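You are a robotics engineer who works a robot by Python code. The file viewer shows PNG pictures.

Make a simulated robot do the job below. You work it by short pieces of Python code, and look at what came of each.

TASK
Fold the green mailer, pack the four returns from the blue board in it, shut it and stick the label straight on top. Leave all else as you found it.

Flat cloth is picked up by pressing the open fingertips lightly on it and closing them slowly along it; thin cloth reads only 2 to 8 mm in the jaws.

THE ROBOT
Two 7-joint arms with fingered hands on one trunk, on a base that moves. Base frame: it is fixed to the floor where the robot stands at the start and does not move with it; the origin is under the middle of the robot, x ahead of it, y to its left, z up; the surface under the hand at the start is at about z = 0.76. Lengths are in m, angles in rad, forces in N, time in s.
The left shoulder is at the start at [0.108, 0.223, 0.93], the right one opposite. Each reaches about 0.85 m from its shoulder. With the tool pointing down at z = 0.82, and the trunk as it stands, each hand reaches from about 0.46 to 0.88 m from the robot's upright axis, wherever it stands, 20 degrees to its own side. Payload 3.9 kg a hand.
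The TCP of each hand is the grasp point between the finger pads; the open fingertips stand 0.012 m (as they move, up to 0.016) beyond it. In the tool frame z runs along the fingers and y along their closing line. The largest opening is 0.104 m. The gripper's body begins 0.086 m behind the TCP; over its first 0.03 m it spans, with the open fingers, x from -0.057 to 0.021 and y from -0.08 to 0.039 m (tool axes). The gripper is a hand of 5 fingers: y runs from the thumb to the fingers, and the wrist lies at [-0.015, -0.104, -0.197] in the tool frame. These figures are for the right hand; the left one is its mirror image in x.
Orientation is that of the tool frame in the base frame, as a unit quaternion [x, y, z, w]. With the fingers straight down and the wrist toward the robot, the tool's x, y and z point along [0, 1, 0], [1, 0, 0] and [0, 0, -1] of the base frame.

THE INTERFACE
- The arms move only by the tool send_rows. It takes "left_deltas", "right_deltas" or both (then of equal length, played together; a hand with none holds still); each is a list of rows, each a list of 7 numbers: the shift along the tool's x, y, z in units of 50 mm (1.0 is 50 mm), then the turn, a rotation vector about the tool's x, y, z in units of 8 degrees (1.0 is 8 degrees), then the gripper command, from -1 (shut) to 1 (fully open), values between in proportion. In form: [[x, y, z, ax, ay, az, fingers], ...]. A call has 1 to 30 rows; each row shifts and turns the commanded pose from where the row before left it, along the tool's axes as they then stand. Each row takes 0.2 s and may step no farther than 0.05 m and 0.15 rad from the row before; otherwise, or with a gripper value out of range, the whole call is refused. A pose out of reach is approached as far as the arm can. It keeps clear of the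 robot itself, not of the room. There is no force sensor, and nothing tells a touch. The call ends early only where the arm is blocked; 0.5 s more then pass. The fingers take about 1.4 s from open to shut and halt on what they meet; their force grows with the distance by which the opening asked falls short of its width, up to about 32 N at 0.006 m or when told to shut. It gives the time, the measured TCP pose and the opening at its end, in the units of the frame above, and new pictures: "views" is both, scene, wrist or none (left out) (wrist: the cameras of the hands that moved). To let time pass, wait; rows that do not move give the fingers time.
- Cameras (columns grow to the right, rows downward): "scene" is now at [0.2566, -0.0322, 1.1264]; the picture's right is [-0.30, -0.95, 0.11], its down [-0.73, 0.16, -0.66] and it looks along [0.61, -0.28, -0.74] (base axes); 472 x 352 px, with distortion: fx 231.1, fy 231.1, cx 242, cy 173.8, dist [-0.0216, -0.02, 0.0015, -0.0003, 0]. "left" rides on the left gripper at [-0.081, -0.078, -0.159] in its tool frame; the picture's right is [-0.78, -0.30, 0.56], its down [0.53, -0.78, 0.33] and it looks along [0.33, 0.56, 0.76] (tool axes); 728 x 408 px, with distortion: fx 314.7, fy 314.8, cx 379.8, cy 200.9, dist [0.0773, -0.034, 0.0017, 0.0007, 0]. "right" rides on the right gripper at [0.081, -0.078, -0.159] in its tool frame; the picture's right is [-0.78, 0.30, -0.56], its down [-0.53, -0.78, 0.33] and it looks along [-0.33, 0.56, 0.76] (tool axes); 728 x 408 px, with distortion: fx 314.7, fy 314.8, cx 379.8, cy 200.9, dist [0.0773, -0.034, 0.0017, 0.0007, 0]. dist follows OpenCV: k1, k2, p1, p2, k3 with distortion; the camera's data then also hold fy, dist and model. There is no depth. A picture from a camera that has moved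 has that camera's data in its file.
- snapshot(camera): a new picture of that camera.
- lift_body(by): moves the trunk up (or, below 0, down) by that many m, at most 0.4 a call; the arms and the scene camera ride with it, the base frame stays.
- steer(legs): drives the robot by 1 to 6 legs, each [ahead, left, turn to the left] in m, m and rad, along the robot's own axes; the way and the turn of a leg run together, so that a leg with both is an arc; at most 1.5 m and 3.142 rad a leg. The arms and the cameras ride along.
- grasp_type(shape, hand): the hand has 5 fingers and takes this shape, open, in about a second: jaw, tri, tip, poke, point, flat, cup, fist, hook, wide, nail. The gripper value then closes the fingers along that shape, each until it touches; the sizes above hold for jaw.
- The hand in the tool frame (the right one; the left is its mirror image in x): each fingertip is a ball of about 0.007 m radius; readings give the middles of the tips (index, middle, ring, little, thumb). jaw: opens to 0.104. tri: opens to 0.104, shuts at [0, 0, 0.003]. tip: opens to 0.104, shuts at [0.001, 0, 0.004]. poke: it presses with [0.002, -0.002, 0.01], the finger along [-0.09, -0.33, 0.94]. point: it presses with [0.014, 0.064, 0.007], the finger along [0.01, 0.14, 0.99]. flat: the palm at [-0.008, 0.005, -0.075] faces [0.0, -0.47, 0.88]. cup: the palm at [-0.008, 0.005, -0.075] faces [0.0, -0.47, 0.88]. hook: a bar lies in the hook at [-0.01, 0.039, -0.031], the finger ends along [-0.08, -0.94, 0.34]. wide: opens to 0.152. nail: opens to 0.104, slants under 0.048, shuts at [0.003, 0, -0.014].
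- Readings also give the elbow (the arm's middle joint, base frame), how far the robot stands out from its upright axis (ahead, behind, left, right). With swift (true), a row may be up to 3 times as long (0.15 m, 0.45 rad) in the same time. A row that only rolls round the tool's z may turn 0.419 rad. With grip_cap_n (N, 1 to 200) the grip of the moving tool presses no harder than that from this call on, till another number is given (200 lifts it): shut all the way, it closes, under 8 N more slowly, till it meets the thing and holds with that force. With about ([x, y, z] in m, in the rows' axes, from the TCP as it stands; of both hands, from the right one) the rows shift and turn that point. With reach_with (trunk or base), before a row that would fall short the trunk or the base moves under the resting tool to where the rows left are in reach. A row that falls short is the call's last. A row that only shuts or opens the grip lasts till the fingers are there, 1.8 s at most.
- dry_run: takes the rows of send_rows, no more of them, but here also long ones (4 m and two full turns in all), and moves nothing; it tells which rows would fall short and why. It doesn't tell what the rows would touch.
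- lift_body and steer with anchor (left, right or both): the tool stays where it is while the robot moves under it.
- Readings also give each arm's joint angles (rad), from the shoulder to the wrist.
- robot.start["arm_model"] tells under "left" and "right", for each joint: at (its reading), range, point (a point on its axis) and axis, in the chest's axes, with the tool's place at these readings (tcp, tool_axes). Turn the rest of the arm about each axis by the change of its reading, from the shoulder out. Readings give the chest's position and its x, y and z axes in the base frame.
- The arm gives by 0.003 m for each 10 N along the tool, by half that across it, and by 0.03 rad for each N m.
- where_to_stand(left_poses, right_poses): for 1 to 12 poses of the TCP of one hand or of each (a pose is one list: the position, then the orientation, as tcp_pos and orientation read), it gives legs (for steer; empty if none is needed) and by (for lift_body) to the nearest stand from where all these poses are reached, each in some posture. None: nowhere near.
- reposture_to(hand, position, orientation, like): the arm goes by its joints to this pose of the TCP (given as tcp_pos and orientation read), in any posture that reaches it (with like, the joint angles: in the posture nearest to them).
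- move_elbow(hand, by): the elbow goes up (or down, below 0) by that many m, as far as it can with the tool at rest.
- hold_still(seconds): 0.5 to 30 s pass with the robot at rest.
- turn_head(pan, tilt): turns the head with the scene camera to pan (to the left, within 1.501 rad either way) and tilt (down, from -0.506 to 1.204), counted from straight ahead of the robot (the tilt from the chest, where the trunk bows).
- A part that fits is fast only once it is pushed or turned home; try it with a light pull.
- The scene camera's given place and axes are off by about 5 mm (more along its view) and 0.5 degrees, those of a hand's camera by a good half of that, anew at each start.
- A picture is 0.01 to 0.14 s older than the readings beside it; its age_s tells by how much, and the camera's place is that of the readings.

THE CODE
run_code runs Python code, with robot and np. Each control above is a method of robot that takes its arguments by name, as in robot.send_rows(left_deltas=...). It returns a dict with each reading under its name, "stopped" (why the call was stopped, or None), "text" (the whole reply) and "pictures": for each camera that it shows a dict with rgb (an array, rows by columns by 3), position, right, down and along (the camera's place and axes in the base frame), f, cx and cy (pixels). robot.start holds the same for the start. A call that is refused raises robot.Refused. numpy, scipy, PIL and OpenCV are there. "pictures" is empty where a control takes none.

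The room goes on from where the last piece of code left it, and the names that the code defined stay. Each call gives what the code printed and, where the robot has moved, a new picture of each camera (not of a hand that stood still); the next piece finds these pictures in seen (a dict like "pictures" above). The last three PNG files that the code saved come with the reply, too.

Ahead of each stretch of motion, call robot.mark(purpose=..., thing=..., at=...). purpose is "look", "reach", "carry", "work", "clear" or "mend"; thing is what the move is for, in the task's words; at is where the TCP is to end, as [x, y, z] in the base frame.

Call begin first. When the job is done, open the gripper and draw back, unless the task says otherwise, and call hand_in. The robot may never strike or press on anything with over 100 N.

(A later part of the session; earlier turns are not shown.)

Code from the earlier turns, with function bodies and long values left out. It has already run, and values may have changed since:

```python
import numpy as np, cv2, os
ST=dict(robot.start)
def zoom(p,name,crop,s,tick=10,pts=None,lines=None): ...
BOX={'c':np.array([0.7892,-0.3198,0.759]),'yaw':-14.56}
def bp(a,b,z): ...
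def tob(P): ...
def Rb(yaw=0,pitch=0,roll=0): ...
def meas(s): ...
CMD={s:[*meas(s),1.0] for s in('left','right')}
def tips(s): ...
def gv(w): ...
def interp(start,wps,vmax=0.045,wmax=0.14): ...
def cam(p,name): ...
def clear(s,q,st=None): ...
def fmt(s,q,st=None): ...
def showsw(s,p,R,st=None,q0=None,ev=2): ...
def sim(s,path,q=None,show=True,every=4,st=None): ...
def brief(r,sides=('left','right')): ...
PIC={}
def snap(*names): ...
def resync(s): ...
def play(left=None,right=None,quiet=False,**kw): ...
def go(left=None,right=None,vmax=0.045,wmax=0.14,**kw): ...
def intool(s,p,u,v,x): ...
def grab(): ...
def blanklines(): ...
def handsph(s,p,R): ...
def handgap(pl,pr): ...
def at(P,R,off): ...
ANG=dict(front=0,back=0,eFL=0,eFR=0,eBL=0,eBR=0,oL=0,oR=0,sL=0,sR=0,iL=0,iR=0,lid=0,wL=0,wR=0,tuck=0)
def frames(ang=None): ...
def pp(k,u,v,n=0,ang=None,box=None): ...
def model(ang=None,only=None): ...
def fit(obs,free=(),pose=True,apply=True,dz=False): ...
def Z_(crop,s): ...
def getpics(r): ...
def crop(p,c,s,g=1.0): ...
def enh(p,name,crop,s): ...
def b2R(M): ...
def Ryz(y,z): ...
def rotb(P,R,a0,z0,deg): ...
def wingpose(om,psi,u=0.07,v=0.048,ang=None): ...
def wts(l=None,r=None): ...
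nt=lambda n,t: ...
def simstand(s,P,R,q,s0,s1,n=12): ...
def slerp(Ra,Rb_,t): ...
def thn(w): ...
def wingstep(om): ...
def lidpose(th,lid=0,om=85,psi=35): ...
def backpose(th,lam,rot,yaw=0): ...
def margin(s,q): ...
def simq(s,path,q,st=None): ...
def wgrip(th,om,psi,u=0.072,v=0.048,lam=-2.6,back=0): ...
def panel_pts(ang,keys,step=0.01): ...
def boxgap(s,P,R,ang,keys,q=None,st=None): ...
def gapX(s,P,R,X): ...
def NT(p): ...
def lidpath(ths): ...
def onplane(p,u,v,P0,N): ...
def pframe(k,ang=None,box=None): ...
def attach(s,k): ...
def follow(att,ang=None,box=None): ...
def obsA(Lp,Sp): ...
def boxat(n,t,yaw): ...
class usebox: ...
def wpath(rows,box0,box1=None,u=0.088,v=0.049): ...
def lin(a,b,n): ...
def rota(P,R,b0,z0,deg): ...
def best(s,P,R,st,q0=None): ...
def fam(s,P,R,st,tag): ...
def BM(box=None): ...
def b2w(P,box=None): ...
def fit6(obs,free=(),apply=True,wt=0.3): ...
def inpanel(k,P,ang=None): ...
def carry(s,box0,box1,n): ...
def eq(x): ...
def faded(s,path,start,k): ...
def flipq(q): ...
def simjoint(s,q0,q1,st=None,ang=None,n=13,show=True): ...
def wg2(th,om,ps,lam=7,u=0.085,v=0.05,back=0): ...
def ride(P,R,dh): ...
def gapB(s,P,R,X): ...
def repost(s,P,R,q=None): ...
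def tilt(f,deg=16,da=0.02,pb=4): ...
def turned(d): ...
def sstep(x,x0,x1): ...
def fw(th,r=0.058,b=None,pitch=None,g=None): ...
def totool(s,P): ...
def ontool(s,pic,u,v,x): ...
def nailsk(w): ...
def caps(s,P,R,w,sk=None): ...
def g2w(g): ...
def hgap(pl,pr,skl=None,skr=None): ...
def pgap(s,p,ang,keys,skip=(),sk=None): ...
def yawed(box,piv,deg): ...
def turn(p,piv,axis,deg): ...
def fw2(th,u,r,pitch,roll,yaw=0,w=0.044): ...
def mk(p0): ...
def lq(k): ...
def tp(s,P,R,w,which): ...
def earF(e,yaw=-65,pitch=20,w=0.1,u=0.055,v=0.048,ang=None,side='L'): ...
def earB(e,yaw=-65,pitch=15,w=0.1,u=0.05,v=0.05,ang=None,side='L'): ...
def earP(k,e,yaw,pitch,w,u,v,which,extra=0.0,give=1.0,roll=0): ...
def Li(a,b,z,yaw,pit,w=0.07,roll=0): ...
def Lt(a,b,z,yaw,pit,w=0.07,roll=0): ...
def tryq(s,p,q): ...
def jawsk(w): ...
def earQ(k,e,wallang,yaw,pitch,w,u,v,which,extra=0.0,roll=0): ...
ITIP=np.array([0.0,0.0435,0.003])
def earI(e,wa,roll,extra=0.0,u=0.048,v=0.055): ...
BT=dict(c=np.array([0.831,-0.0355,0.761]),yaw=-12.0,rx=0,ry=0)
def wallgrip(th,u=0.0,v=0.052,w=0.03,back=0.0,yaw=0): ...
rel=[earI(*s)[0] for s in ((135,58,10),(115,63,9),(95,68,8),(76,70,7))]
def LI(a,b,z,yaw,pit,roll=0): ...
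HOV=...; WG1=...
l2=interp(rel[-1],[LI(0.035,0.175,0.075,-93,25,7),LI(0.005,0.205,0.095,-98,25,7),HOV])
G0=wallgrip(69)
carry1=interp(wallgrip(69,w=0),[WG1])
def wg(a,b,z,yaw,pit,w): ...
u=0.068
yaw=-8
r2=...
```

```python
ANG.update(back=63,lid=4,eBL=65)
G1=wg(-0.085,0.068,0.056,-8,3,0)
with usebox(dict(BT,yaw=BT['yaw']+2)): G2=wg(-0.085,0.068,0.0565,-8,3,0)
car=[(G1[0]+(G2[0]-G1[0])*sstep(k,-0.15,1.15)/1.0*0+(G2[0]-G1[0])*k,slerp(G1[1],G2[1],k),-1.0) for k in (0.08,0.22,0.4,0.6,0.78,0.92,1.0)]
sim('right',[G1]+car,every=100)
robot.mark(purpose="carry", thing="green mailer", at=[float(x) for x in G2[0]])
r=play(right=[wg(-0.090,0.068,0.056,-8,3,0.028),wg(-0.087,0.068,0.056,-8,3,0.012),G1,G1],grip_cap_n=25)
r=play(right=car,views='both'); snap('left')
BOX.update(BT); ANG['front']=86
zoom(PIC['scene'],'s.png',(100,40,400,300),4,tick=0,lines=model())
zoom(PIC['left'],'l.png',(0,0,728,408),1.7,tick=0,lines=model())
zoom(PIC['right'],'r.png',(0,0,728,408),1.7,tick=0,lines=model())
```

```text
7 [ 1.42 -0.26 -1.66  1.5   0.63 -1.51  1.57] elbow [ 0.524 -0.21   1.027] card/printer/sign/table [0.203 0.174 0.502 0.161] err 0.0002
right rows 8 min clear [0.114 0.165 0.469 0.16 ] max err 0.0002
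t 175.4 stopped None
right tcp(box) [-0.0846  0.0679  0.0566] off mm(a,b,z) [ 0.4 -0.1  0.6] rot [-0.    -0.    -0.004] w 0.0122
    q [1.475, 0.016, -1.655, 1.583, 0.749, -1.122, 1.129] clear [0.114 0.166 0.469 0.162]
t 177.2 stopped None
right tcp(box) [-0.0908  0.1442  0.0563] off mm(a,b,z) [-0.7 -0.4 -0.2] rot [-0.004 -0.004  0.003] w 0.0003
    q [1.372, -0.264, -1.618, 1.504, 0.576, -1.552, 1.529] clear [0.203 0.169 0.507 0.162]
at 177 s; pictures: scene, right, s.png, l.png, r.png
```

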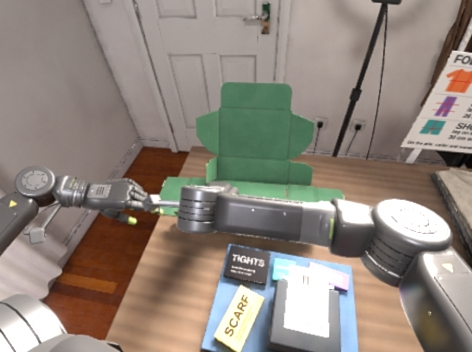

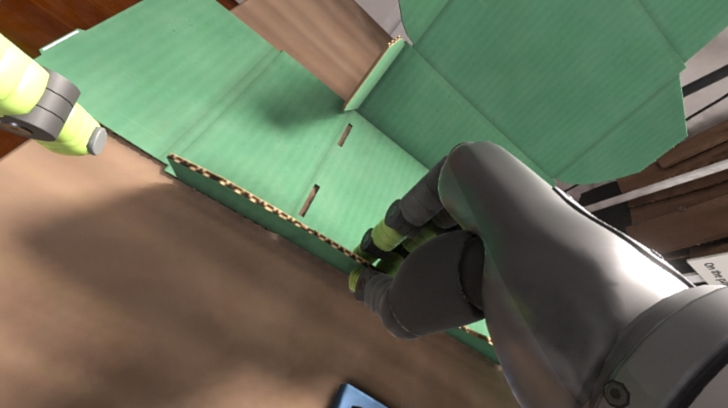

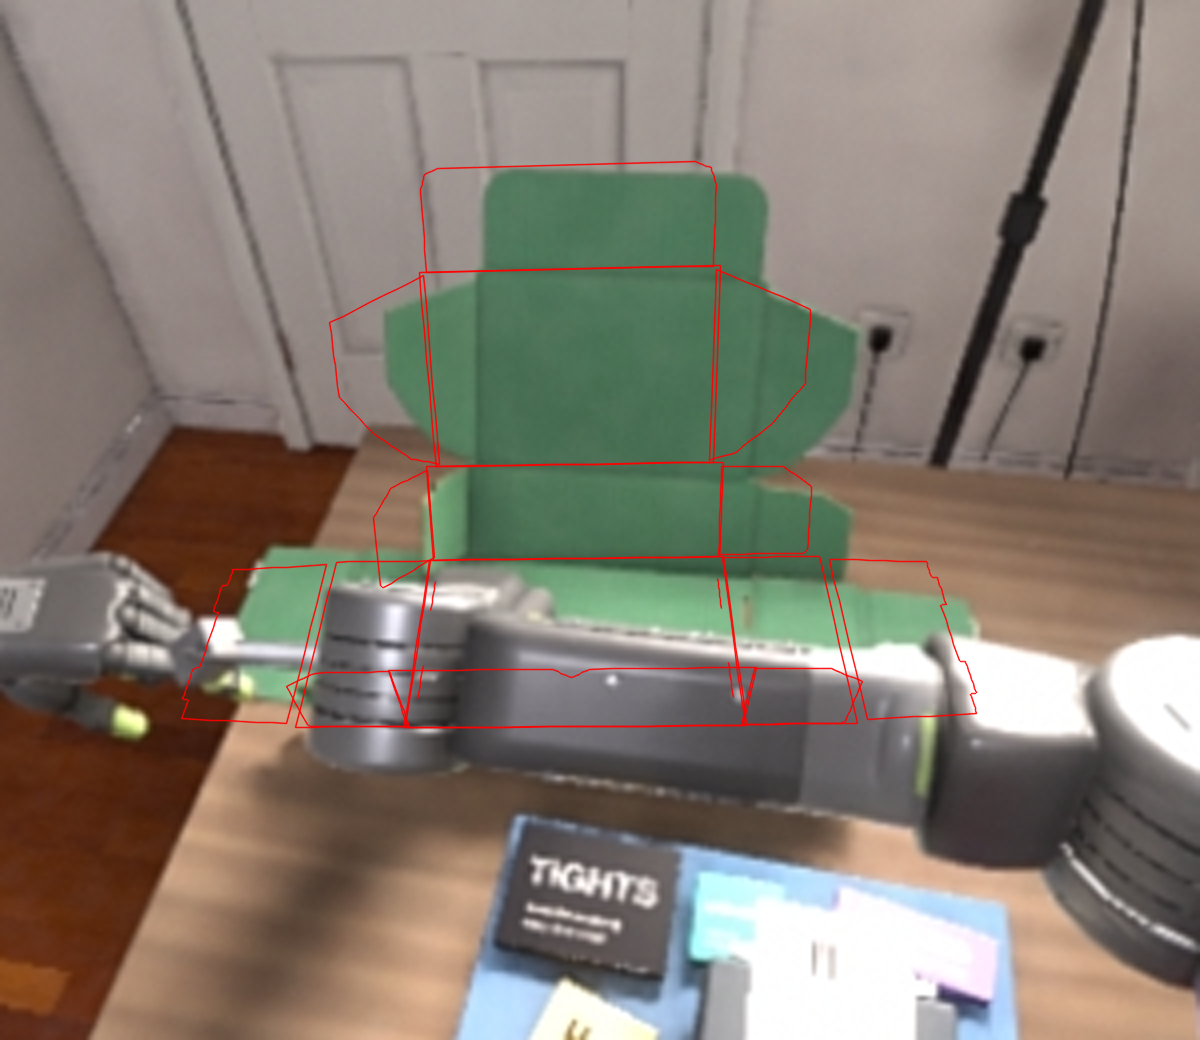

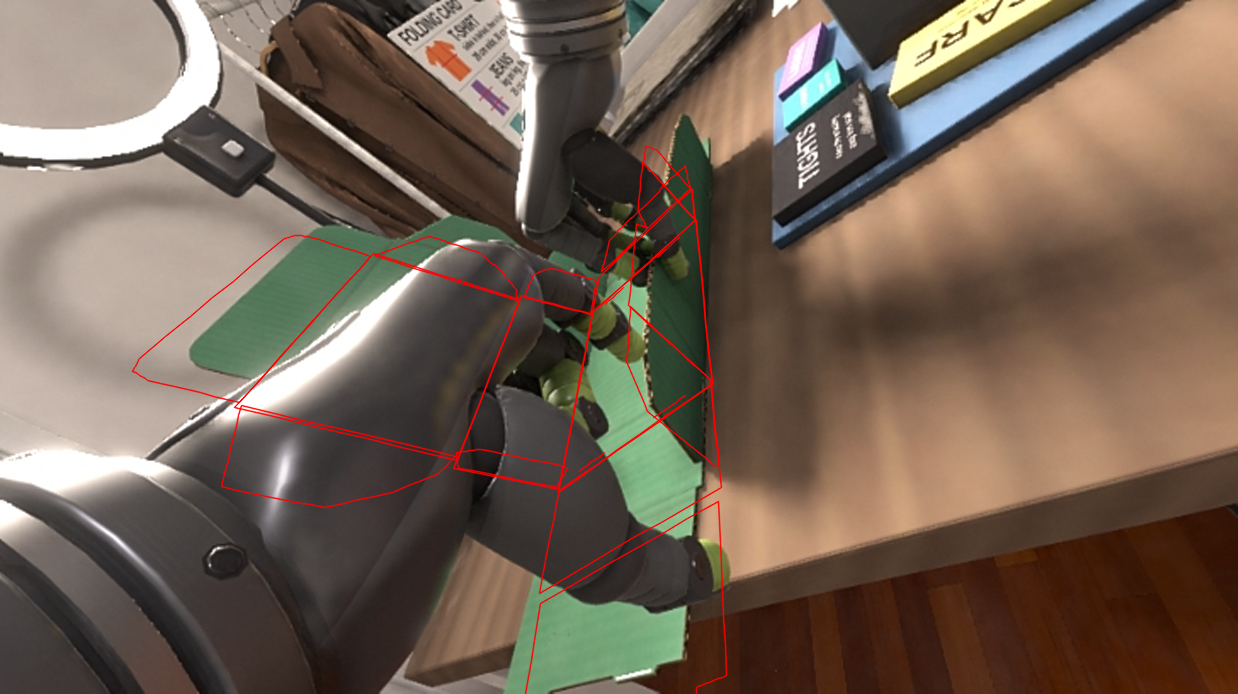

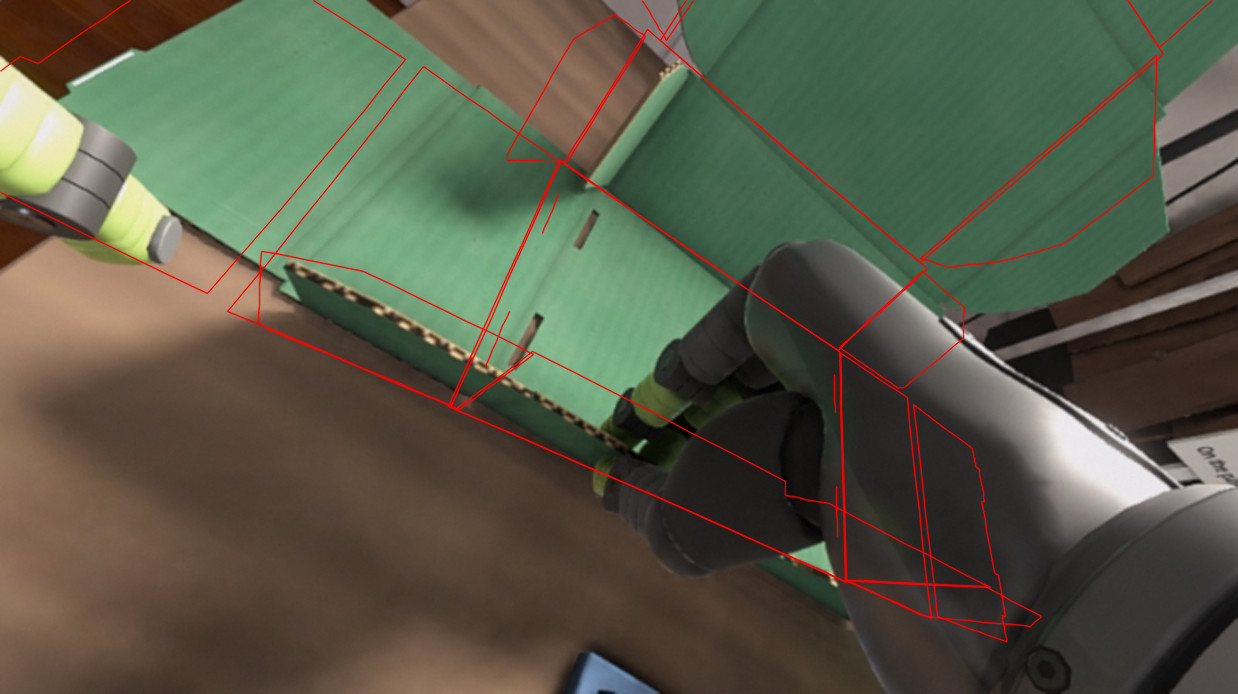

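```python
Lp=PIC['left'];Sp=PIC['scene'];Rp=PIC['right']
BOX.update(c=np.array([0.822,-0.062,0.761]),yaw=-18.); ANG['front']=80
obs=[(Rp,'floor',0.1115,0.055,595/1.7,212/1.7),(Rp,'floor',0.1115,0.026,580/1.7,247/1.7),(Rp,'floor',0.1115,-0.026,539/1.7,316/1.7),(Rp,'oL',0.0774,0.0776,482/1.7,87/1.7),(Rp,'oL',-0.0774,0.0776,280/1.7,290/1.7),
 (Rp,'eFL',0.0584,0.071,290/1.7,267/1.7),(Rp,'eBL',0.003,0.07,588/1.7,188/1.7),(Lp,'iL',-0.0703,0.0766,685/1.7,658/1.7),(Lp,'eFL',0.0584,0.071,653/1.7,408/1.7),
 (Sp,'iR',0.0703,0.0766,100+968/4,40+601/4),(Sp,'iL',0.0703,0.0766,100+268/4,40+548/4),(Sp,'lid',-0.1083,0.1485,100+764/4,40+284/4),(Sp,'lid',0.1083,0.1485,100+478/4,40+276/4),(Sp,'wR',0.1163,0.07,100+858/4,40+330/4)]
fit(obs,free=('front','back','lid','eBL'))
print(NT(BOX['c']),tob(meas('right')[0]))
LP=tuple(meas('left')[:2])+(CMD['left'][2],);RP=tuple(meas('right')[:2])+(CMD['right'][2],)
print(hgap(LP,RP,skr=jawsk), np.round(tob(tips('left')[0]),3))
zoom(PIC['right'],'r.png',(0,0,728,408),1.7,tick=0,lines=model())
```

```text
box [ 0.8199 -0.0498  0.761 ] yaw -18.32 moved [-5.8 10.9 -0. ] {'front': np.float64(73.1), 'back': np.float64(57.4), 'lid': np.float64(-10.3), 'eBL': np.float64(79.7)} res [ 0.7  0.8 -1.1 -0.   0.3  1.4 -0.4 -0.3  0.6  1.  -0.2  0.4 -0.1  0.1 -1.8  2.9 -1.9 -2.9 -0.4 -0.9  0.1 -0.2  0.1 -0.9  1.6 -1.6 -1.9 -0.5]
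[0.789 0.228] [-0.0883  0.0714  0.0563]
(0.069, 'i', 'c') [-0.127  0.2    0.099]
at 177 s; pictures: r.png
```

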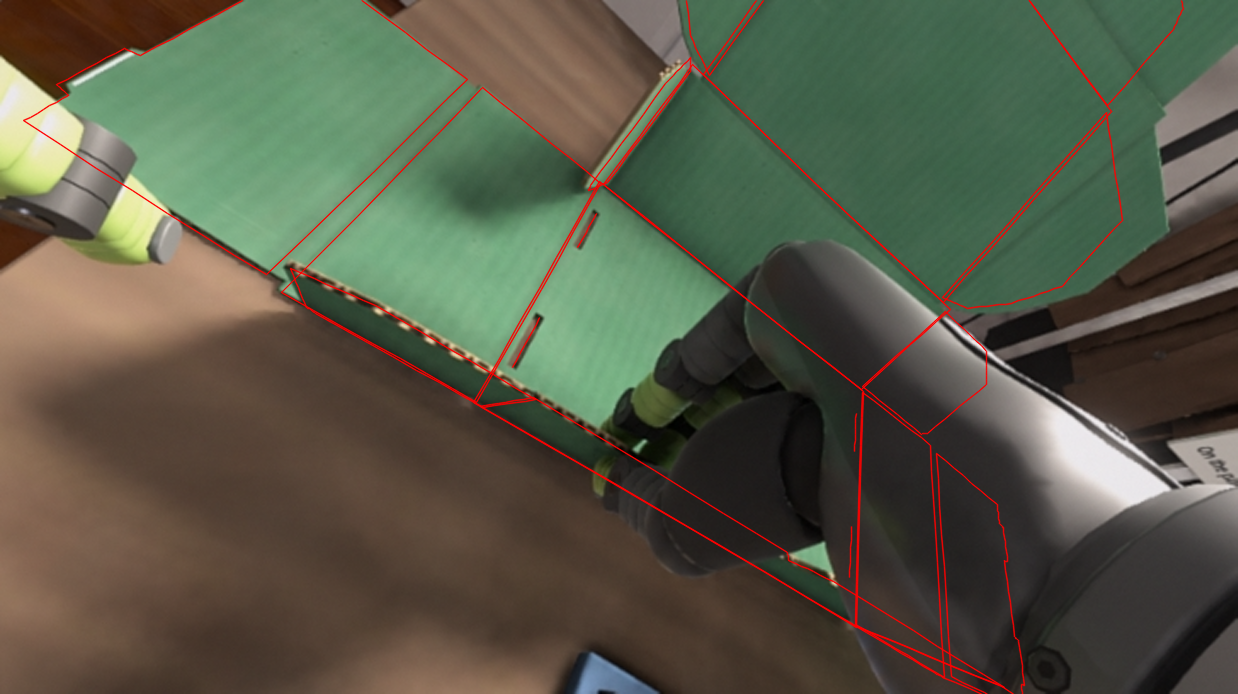

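```python
sh=bp(0.004,0.02,0)-bp(0,0,0)
P0,R0,_=CMD['right']
mv=[(P0+sh*k,R0,-1.0) for k in (0.3,0.75,1.0)]
r=play(right=mv)
BOX['c']=BOX['c']+sh; ANG.update(front=71,back=61,lid=2,eBL=76)
RPF=wg(-0.022,-0.005,0.0045,0,-1,0.07)
r2=[wg(-0.089,0.071,0.058,-2,3,0.02),wg(-0.091,0.071,0.075,-2,3,0.036),wg(-0.089,0.062,0.098,-2,3,0.044),wg(-0.06,0.045,0.104,-1,2,0.054),wg(-0.032,0.022,0.085,0,0,0.064),wg(-0.022,0.003,0.055,0,-1,0.07),wg(-0.021,-0.005,0.026,0,-1,0.07),wg(-0.022,-0.005,0.013,0,-1,0.07),RPF]
print([pgap('right',p,ANG,['front'],sk=jawsk)['front'] for p in r2])
sim('right',r2,every=100)
robot.mark(purpose="reach", thing="floor of the green mailer", at=[float(x) for x in RPF[0]])
r=play(right=[(CMD['right'][0],CMD['right'][1],gv(0.02))]+r2,views='both'); snap('left')
zoom(PIC['scene'],'s.png',(100,40,400,300),4,tick=0,lines=model())
zoom(PIC['left'],'l.png',(0,0,728,408),1.7,tick=0,lines=model())
zoom(PIC['right'],'r.png',(0,0,728,408),1.7,tick=0,lines=model())
```

```text
t 178.3 stopped None
right tcp(box) [-0.0848  0.0919  0.059 ] off mm(a,b,z) [-0.9 -0.1  2.5] rot [-0.003 -0.002 -0.001] w 0.0003
    q [1.365, -0.328, -1.611, 1.415, 0.574, -1.539, 1.513] clear [0.222 0.169 0.519 0.162]
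[(0.0, 'ttip'), (0.005, 'ttip'), (0.017, 'ttip'), (0.019, 'ttip'), (0.023, 'ttip'), (0.02, 'ttip'), (0.012, 'ttip'), (0.007, 'ttip'), (0.004, 'ttip')]
8 [ 1.31 -0.16 -1.59  1.28  0.61 -1.31  1.32] elbow [ 0.504 -0.236  0.992] card/printer/sign/table [0.173 0.141 0.497 0.111] err 0.0001
right rows 9 min clear [0.171 0.141 0.492 0.111] max err 0.0001
t 181.6 stopped None
right tcp(box) [-0.022  -0.0028  0.0132] off mm(a,b,z) [-0.   2.2  8.7] rot [-0.007 -0.015 -0.001] w 0.0711
    q [1.323, -0.166, -1.593, 1.293, 0.606, -1.323, 1.335] clear [0.173 0.147 0.498 0.12 ]
at 182 s; pictures: scene, right, s.png, l.png, r.png
```

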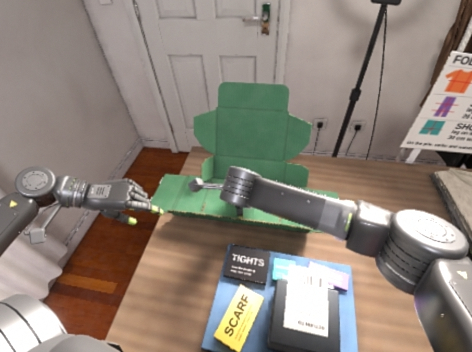

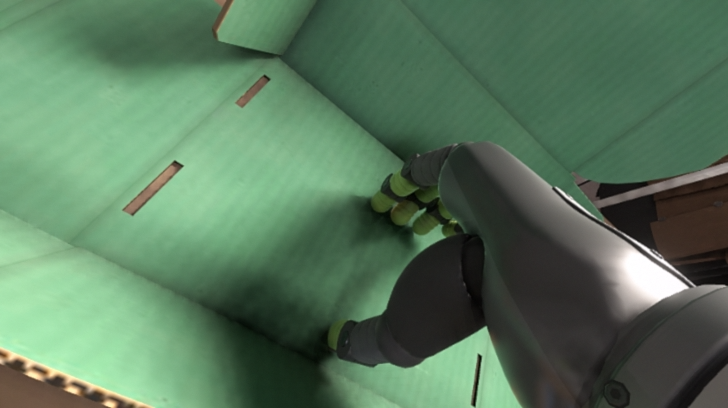

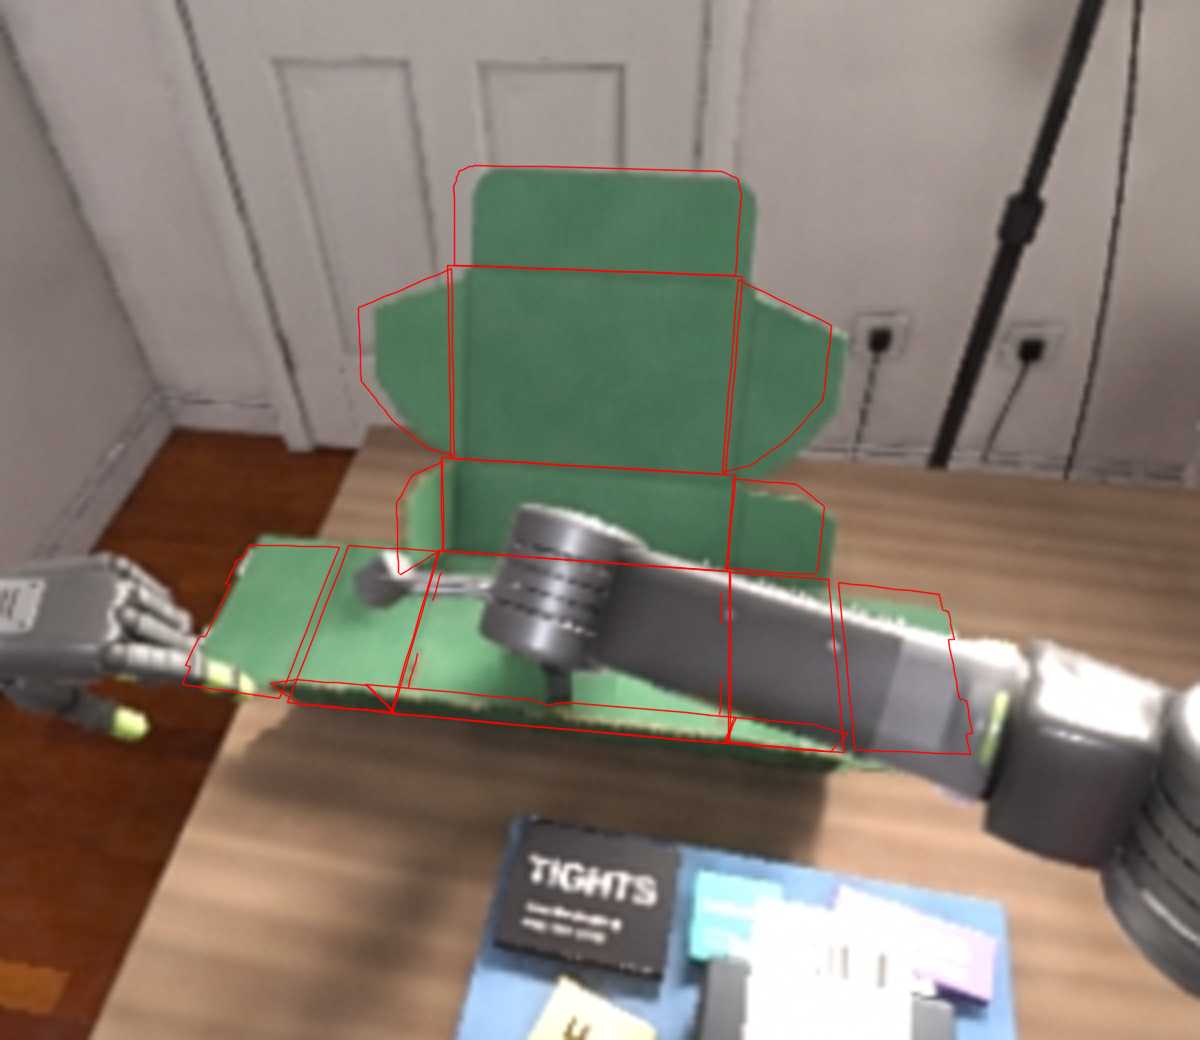

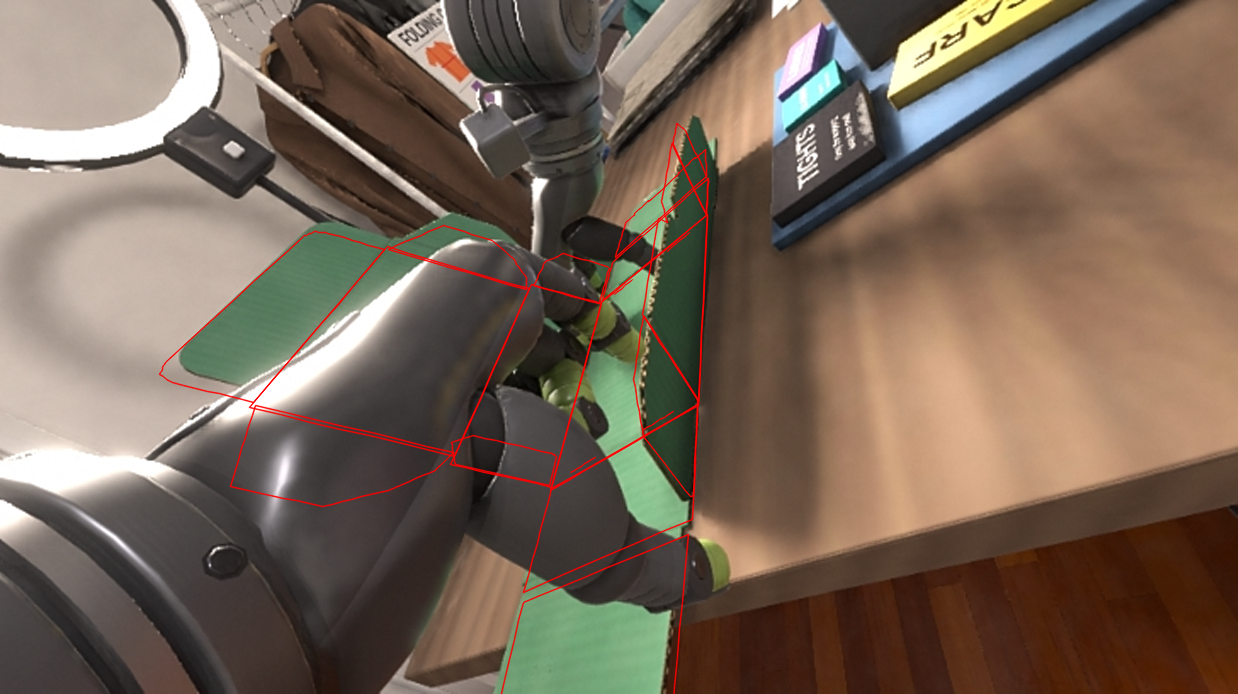

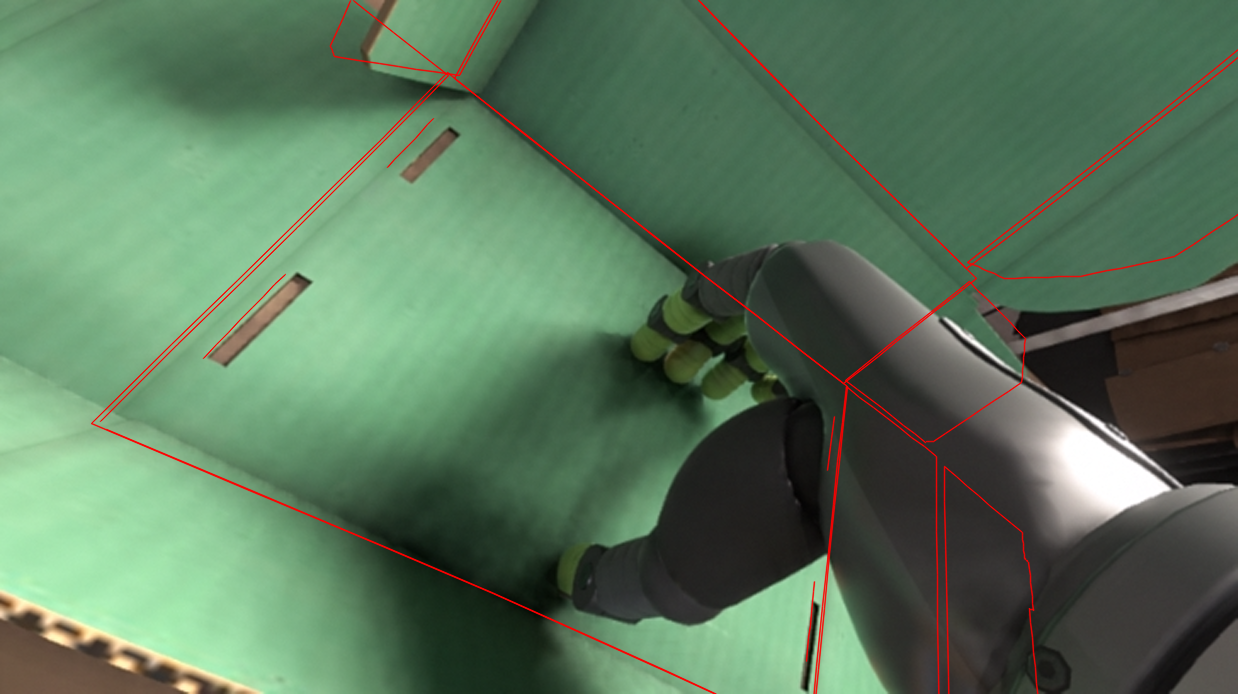

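```python
Lp=PIC['left'];Sp=PIC['scene'];Rp=PIC['right']
obs=[(Rp,'floor',0.1115,0.055,454/1.7,130/1.7),(Rp,'floor',0.1115,0.026,406/1.7,179/1.7),(Rp,'floor',0.1115,-0.026,304/1.7,277/1.7),(Rp,'floor',0.1115,-0.055,217/1.7,362/1.7),(Rp,'floor',-0.1115,0.026,816/1.7,603/1.7),
 (Rp,'eBL',0.003,0.07,368/1.7,62/1.7),(Lp,'eFL',0.0584,0.071,645/1.7,432/1.7),(Lp,'eFL',0.003,0.07,688/1.7,497/1.7),(Lp,'eFR',0.0584,0.071,697/1.7,117/1.7),(Rp,'lid',-0.1083,0,974/1.7,296/1.7),
 (Sp,'iR',0.0703,0.0766,100+952/4,40+612/4),(Sp,'iL',0.0703,0.0766,100+260/4,40+537/4),(Sp,'lid',-0.1083,0.1485,100+755/4,40+287/4),(Sp,'lid',0.1083,0.1485,100+467/4,40+272/4),(Sp,'eBR',0.0584,0.071,100+838/4,40+519/4)]
fit(obs,free=('front','back','lid','eBL'))
print(NT(BOX['c']),[np.round(tob(t),3) for t in tips('right')])
RP=tuple(meas('right')[:2])+(CMD['right'][2],)
print([(t,pgap('right',RP,dict(ANG,front=t),['front'],sk=jawsk)['front']) for t in (70,76,82,88)])
ITIP=totool('left',tips('left')[0]); print(ITIP)
def earFI(e,wa,roll,extra=0.0,u=0.046,v=0.056,yaw=-88,pit=24):
    a=dict(ANG,eFL=e,front=wa); R=Rb(yaw,pit,roll)
    return (pp('eFL',u,v,-0.009-extra,a)-R@ITIP,R,CMD['left'][2]),a
seqF=[(0,67,18,0.012),(0,74,16,0.002),(8,80,14,0.001),(26,80,11,0.001),(45,80,8,0.001),(64,78,5,0.001),(83,74,2,0),(101,68,0,0),(118,63,-2,0),(134,60,-3,0),(149,57,-4,0)]
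for s in seqF:
    p,a=earFI(*s); print(s,np.round(tob(p[0]),3),pgap('left',p,a,['eFL','front','eBL','iL','oL'],skip=('itip',)),hgap(p,RP,skr=jawsk))
sim('left',[earFI(*s)[0] for s in seqF],every=5)
```

```text
box [ 0.8146 -0.0334  0.761 ] yaw -24.20 moved [-14.2  -6.1   0. ] {'front': np.float64(69.9), 'back': np.float64(54.8), 'lid': np.float64(15.4), 'eBL': np.float64(76.1)} res [  3.5   9.7   2.8   6.2  -6.3   7.8  -8.2   2.8   9.6 -44.    3.9  -4.   -4.9   7.8  -2.    2.6   8.2  -6.7   3.7  16.1   2.6   6.5   2.6  -1.3   5.2   3.2
   1.8  -0.3   2.3   4.2]
[0.779 0.241] [array([0.034, 0.013, 0.01 ]), array([ 0.036, -0.004,  0.01 ]), array([ 0.037, -0.021,  0.013]), array([ 0.04 , -0.035,  0.026]), array([-0.051, -0.002,  0.01 ])]
[(70, (0.02, 'ttip')), (76, (0.019, 't')), (82, (0.016, 't')), (88, (0.011, 't'))]
[-0.0002  0.0437  0.0038]
(0, 67, 18, 0.012) [-0.118  0.212  0.022] {'eFL': (0.011, 'i'), 'front': (0.052, 'i'), 'eBL': (0.141, 'r'), 'iL': (0.038, 'ttip'), 'oL': (0.059, 'i')} (0.118, 'i', 'c')
(0, 74, 16, 0.002) [-0.104  0.212  0.029] {'eFL': (0.002, 'i'), 'front': (0.05, 'i'), 'eBL': (0.129, 'r'), 'iL': (0.025, 'ttip'), 'oL': (0.054, 'ttip')} (0.111, 'i', 'c')
(8, 80, 14, 0.001) [-0.091  0.213  0.033] {'eFL': (0.003, 'i'), 'front': (0.05, 'i'), 'eBL': (0.118, 'i'), 'iL': (0.014, 'ttip'), 'oL': (0.051, 'ttip')} (0.107, 'i', 'c')
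(26, 80, 11, 0.001) [-0.073  0.211  0.036] {'eFL': (0.003, 'i'), 'front': (0.05, 'i'), 'eBL': (0.101, 'i'), 'iL': (0.005, 'ttip'), 'oL': (0.048, 'ttip')} (0.104, 'i', 'c')
(45, 80, 8, 0.001) [-0.056  0.203  0.039] {'eFL': (0.003, 'i'), 'front': (0.051, 'i'), 'eBL': (0.083, 'i'), 'iL': (0.008, 'ttip'), 'oL': (0.041, 'ttip')} (0.099, 'i', 'c')
(64, 78, 5, 0.001) [-0.045  0.19   0.042] {'eFL': (0.003, 'i'), 'front': (0.051, 'i'), 'eBL': (0.069, 'i'), 'iL': (0.011, 'ttip'), 'oL': (0.031, 'ttip')} (0.092, 'i', 'c')
(83, 74, 2, 0) [-0.04   0.172  0.047] {'eFL': (0.003, 'i'), 'front': (0.053, 'i'), 'eBL': (0.057, 'r'), 'iL': (0.016, 'ttip'), 'oL': (0.022, 'ttip')} (0.08, 'i', 'c')
(101, 68, 0, 0) [-0.044  0.155  0.052] {'eFL': (0.005, 'i'), 'front': (0.055, 'i'), 'eBL': (0.051, 'l'), 'iL': (0.022, 'ttip'), 'oL': (0.021, 'ttip')} (0.064, 'i', 'c')
(118, 63, -2, 0) [-0.053  0.138  0.053] {'eFL': (0.008, 'i'), 'front': (0.054, 'i'), 'eBL': (0.051, 'l'), 'iL': (0.031, 'ttip'), 'oL': (0.022, 'ttip')} (0.05, 'i', 'c')
(134, 60, -3, 0) [-0.062  0.124  0.051] {'eFL': (0.01, 'i'), 'front': (0.046, 'ttip'), 'eBL': (0.056, 'l'), 'iL': (0.04, 'ttip'), 'oL': (0.02, 'ttip')} (0.039, 'i', 'c')
(149, 57, -4, 0) [-0.074  0.113  0.046] {'eFL': (0.012, 'i'), 'front': (0.031, 'ttip'), 'eBL': (0.062, 'l'), 'iL': (0.044, 'ttip'), 'oL': (0.015, 'ttip')} (0.031, 'p', 'c')
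4 [ 0.18  1.14 -0.12  1.46 -0.92  1.32  1.48] elbow [0.63  0.474 0.967] card/printer/sign/table [0.642 0.36  0.811 0.122] err 0.0000
9 [ 0.42  1.05 -0.33  1.55 -1.02  1.35  1.78] elbow [0.656 0.44  0.95 ] card/printer/sign/table [0.642 0.354 0.733 0.133] err 0.0000
10 [ 0.39  1.06 -0.33  1.6  -1.02  1.32  1.8 ] elbow [0.652 0.443 0.949] card/printer/sign/table [0.642 0.339 0.727 0.128] err 0.0000
left rows 11 min clear [0.642 0.339 0.727 0.104] max err 0.0001
at 182 s; pictures: none, as the robot has not moved
```

```python
obs[4]=(Rp,'floor',-0.1115,-0.026,816/1.7,603/1.7)
fit(obs,free=('front','back','lid','eBL'))
print(NT(BOX['c']),[np.round(tob(t),3) for t in tips('right')])
print([(t,pgap('right',RP,dict(ANG,front=t),['front'],sk=jawsk)['front']) for t in (70,76,82,88)])
zoom(PIC['left'],'l.png',(0,0,728,408),1.7,tick=0,lines=model())
zoom(PIC['right'],'r.png',(0,0,728,408),1.7,tick=0,lines=model())
```

```text
box [ 0.8245 -0.0355  0.761 ] yaw -20.81 moved [ 9.9  2.2 -0. ] {'front': np.float64(66.8), 'back': np.float64(58.5), 'lid': np.float64(6.4), 'eBL': np.float64(78.1)} res [-0.6  1.1  1.  -1.2 -1.9  2.7  1.6 -1.3  0.5  2.4 -0.3  0.3  0.3  2.7 -0.7 -0.6  0.5  0.7  0.8 -2.9 -0.3 -0.7  0.1 -0.1  1.  -1.2 -1.1 -2.  -0.5 -0.8]
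[0.789 0.243] [array([0.025, 0.009, 0.01 ]), array([ 0.026, -0.008,  0.01 ]), array([ 0.026, -0.025,  0.013]), array([ 0.028, -0.039,  0.026]), array([-0.061, -0.001,  0.01 ])]
[(70, (0.01, 'ttip')), (76, (0.009, 't')), (82, (0.006, 't')), (88, (0.001, 't'))]
at 182 s; pictures: l.png, r.png
```

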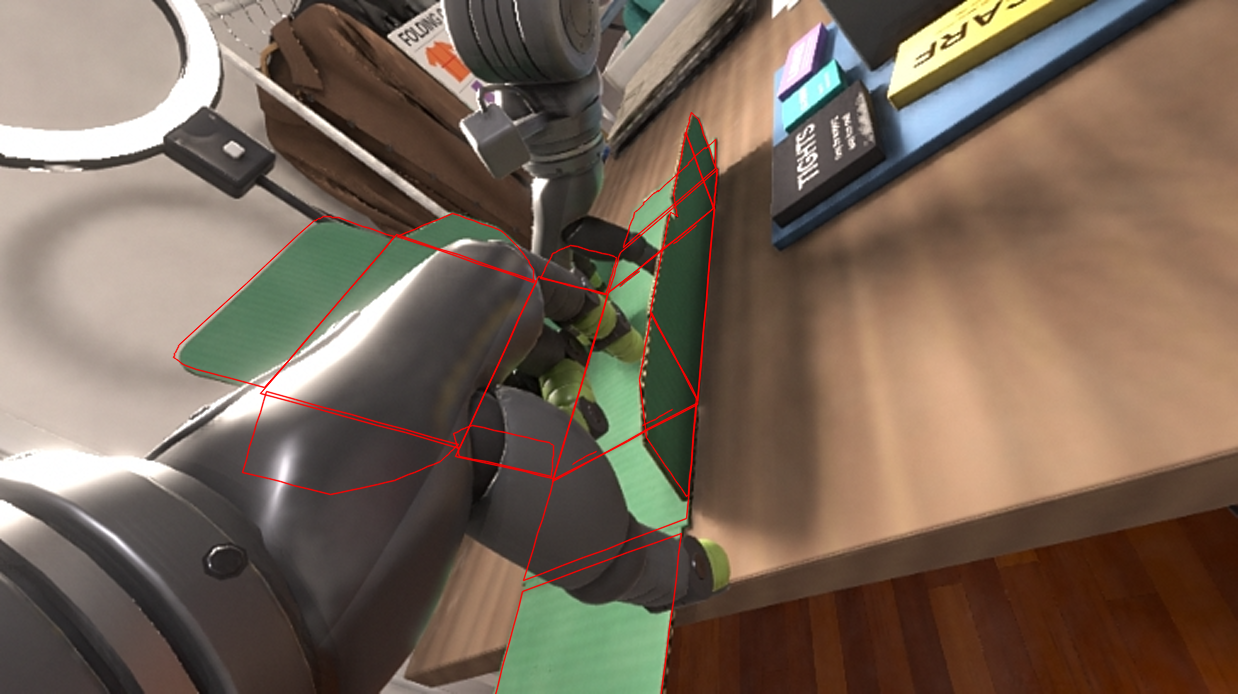

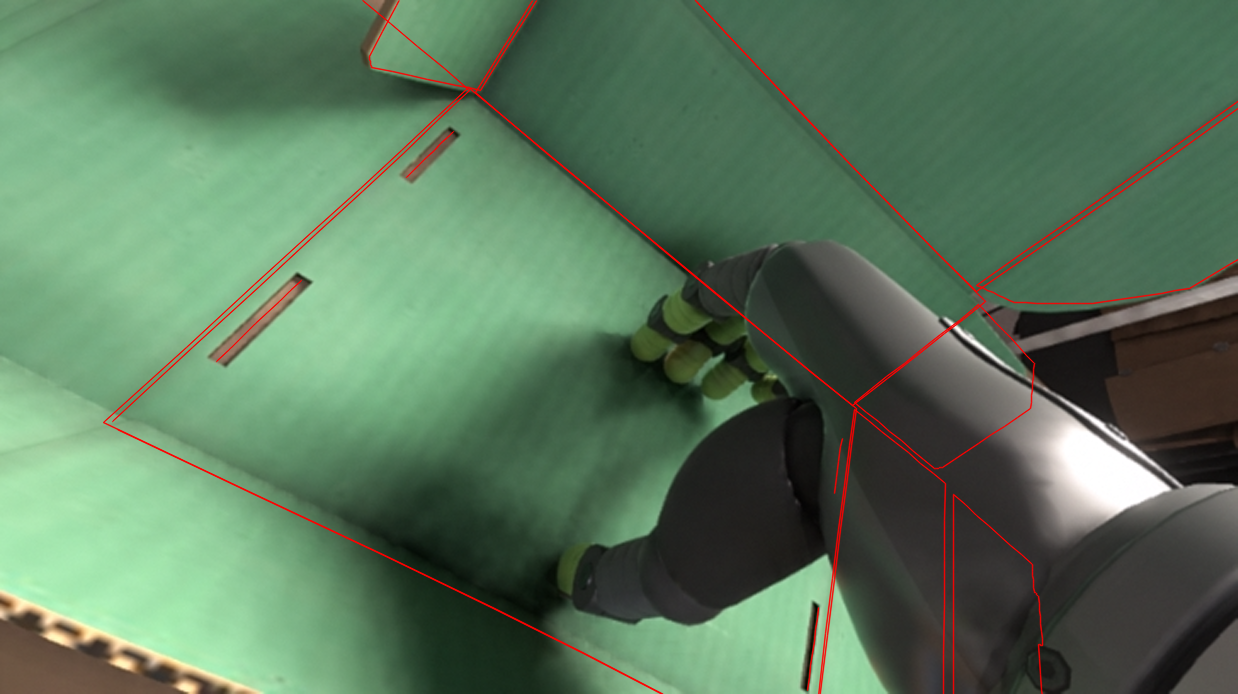

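```python
def earFI(e,wa,roll,pit,u,extra=0.0,v=0.057,yaw=-88):
    a=dict(ANG,eFL=e,front=wa); R=Rb(yaw,pit,roll)
    return (pp('eFL',u,v,-0.009-extra,a)-R@ITIP,R,CMD['left'][2]),a
seqF=[(0,67,22,7,0.030,0.014),(0,74,20,7,0.031,0.001),(8,80,18,7,0.031,0),(24,80,15,9,0.032,0),(42,79,11,13,0.034,0),(61,77,7,18,0.038,0),(80,73,3,22,0.042,0),(99,68,0,24,0.045,0),(117,63,-2,24,0.046,0),(134,60,-3,24,0.046,0),(150,57,-4,24,0.047,0)]
for s in seqF:
    p,a=earFI(*s); print(s,np.round(tob(p[0]),3),pgap('left',p,a,['eFL','iL','oL'],skip=('itip',)),hgap(p,RP,skr=jawsk))
PF=[earFI(*s)[0] for s in seqF]
print(np.round(tob(tips('left')[0]),3),np.round(tob(PF[0][0]+PF[0][1]@ITIP),3))
app=[LI(-0.128,0.188,0.07,-86,18,14),LI(-0.122,0.176,0.042,-88,11,19),PF[0]]
print([pgap('left',p,ANG,['eFL','iL']) for p in app], min((caps('left',p[0],p[1],0.074)[0][:,2]-caps('left',p[0],p[1],0.074)[1]).min() for p in PF)-0.761)
sim('left',app+PF,every=5)
robot.mark(purpose="reach", thing="front left ear of the green mailer", at=[float(x) for x in PF[0][0]])
r=play(left=app)
robot.mark(purpose="work", thing="front left ear of the green mailer", at=[float(x) for x in PF[-1][0]])
r=play(left=PF[1:5],views='both'); snap('right')
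a=earFI(*seqF[4])[1]
zoom(PIC['scene'],'s.png',(100,40,400,300),4,tick=0,lines=model(a))
zoom(PIC['left'],'l.png',(0,0,728,408),1.7,tick=0,lines=model(a))
```

```text
(0, 67, 22, 7, 0.03, 0.014) [-0.114  0.216  0.019] {'eFL': (0.004, 'r'), 'iL': (0.035, 'ttip'), 'oL': (0.045, 'i')} (0.105, 'p', 'c')
(0, 74, 20, 7, 0.031, 0.001) [-0.099  0.216  0.027] {'eFL': (-0.001, 'm'), 'iL': (0.025, 'ttip'), 'oL': (0.042, 'i')} (0.099, 'p', 'c')
(8, 80, 18, 7, 0.031, 0) [-0.087  0.216  0.031] {'eFL': (0.001, 'm'), 'iL': (0.018, 'ttip'), 'oL': (0.041, 'i')} (0.098, 'p', 'c')
(24, 80, 15, 9, 0.032, 0) [-0.072  0.214  0.033] {'eFL': (0.001, 'i'), 'iL': (0.013, 'ttip'), 'oL': (0.044, 'i')} (0.099, 'p', 'c')
(42, 79, 11, 13, 0.034, 0) [-0.056  0.207  0.035] {'eFL': (0.0, 'i'), 'iL': (0.012, 'ttip'), 'oL': (0.049, 'ttip')} (0.097, 'i', 'c')
(61, 77, 7, 18, 0.038, 0) [-0.044  0.193  0.039] {'eFL': (0.001, 'i'), 'iL': (0.013, 'ttip'), 'oL': (0.036, 'ttip')} (0.092, 'i', 'c')
(80, 73, 3, 22, 0.042, 0) [-0.04   0.176  0.045] {'eFL': (0.003, 'i'), 'iL': (0.016, 'ttip'), 'oL': (0.024, 'ttip')} (0.082, 'i', 'c')
(99, 68, 0, 24, 0.045, 0) [-0.043  0.156  0.051] {'eFL': (0.005, 'i'), 'iL': (0.021, 'ttip'), 'oL': (0.02, 'ttip')} (0.067, 'i', 'c')
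(117, 63, -2, 24, 0.046, 0) [-0.052  0.139  0.054] {'eFL': (0.007, 'i'), 'iL': (0.031, 'ttip'), 'oL': (0.023, 'ttip')} (0.051, 'i', 'c')
(134, 60, -3, 24, 0.046, 0) [-0.062  0.123  0.051] {'eFL': (0.01, 'i'), 'iL': (0.04, 'ttip'), 'oL': (0.02, 'ttip')} (0.039, 'i', 'c')
(150, 57, -4, 24, 0.047, 0) [-0.075  0.112  0.047] {'eFL': (0.012, 'i'), 'iL': (0.046, 'ttip'), 'oL': (0.016, 'ttip')} (0.028, 'p', 'c')
[-0.135  0.18   0.098] [-0.111  0.172  0.021]
[{'eFL': (0.019, 'itip'), 'iL': (0.067, 'ttip')}, {'eFL': (0.014, 'i'), 'iL': (0.05, 'ttip')}, {'eFL': (0.004, 'r'), 'iL': (0.035, 'ttip')}] 0.004171363144128359
4 [-0.52  1.18  0.43  1.93 -1.25  0.95  1.62] elbow [0.564 0.527 0.998] card/printer/sign/table [0.642 0.36  0.823 0.127] err 0.0000
9 [ 0.37  1.14 -0.3   1.48 -0.97  1.27  1.65] elbow [0.65  0.459 0.971] card/printer/sign/table [0.642 0.36  0.774 0.131] err 0.0000
13 [ 0.38  1.1  -0.37  1.63 -0.99  1.22  1.82] elbow [0.651 0.451 0.959] card/printer/sign/table [0.642 0.336 0.726 0.128] err 0.0000
left rows 14 min clear [0.642 0.336 0.726 0.118] max err 0.0002
Traceback (most recent call last):
  File "code177", line 13, in <module>
    r=play(left=app)
  File "code22", line 22, in play
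    r=upd(robot.send_rows(**a,**kw)); getpics(r)
          ~~~~~~~~~~~~~~~^^^^^^^^^^
Refused: row 1 steps farther than a row can; nothing moved
at 182 s; pictures: scene
```

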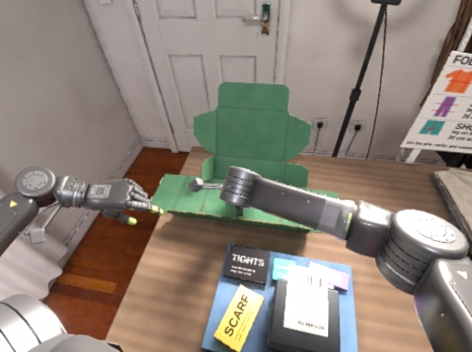

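```python
print(np.round(meas('left')[0]-CMD['left'][0],4))
assert np.linalg.norm(meas('left')[0]-CMD['left'][0])<0.006
def smooth(s,path,vmax=0.048,wmax=0.145): return interp(tuple(CMD[s]),path,vmax,wmax)
robot.mark(purpose="reach", thing="front left ear of the green mailer", at=[float(x) for x in PF[0][0]])
r=play(left=smooth('left',app))
robot.mark(purpose="work", thing="front left ear of the green mailer", at=[float(x) for x in PF[-1][0]])
r=play(left=smooth('left',PF[1:5]),views='both'); snap('right')
a=earFI(*seqF[4])[1]
zoom(PIC['scene'],'s.png',(100,40,400,300),4,tick=0,lines=model(a))
zoom(PIC['left'],'l.png',(0,0,728,408),1.7,tick=0,lines=model(a))
```

```text
[-0.0005 -0.0025 -0.001 ]
t 183.0 stopped None
left tcp(box) [-0.1163  0.2149  0.0199] off mm(a,b,z) [-2.2 -0.9  1. ] rot [ 0.007 -0.001 -0.003] w 0.0757
    q [-0.604, 1.1, 0.506, 1.993, -1.311, 0.946, 1.602] clear [0.641 0.36  0.831 0.118]
t 184.3 stopped None
left tcp(box) [-0.058   0.2051  0.0338] off mm(a,b,z) [-1.9 -1.7 -1.4] rot [ 0.005 -0.002 -0.004] w 0.0763
    q [0.028, 1.288, -0.094, 1.679, -1.021, 1.063, 1.593] clear [0.642 0.36  0.802 0.13 ]
at 184 s; pictures: scene, left, s.png, l.png
```

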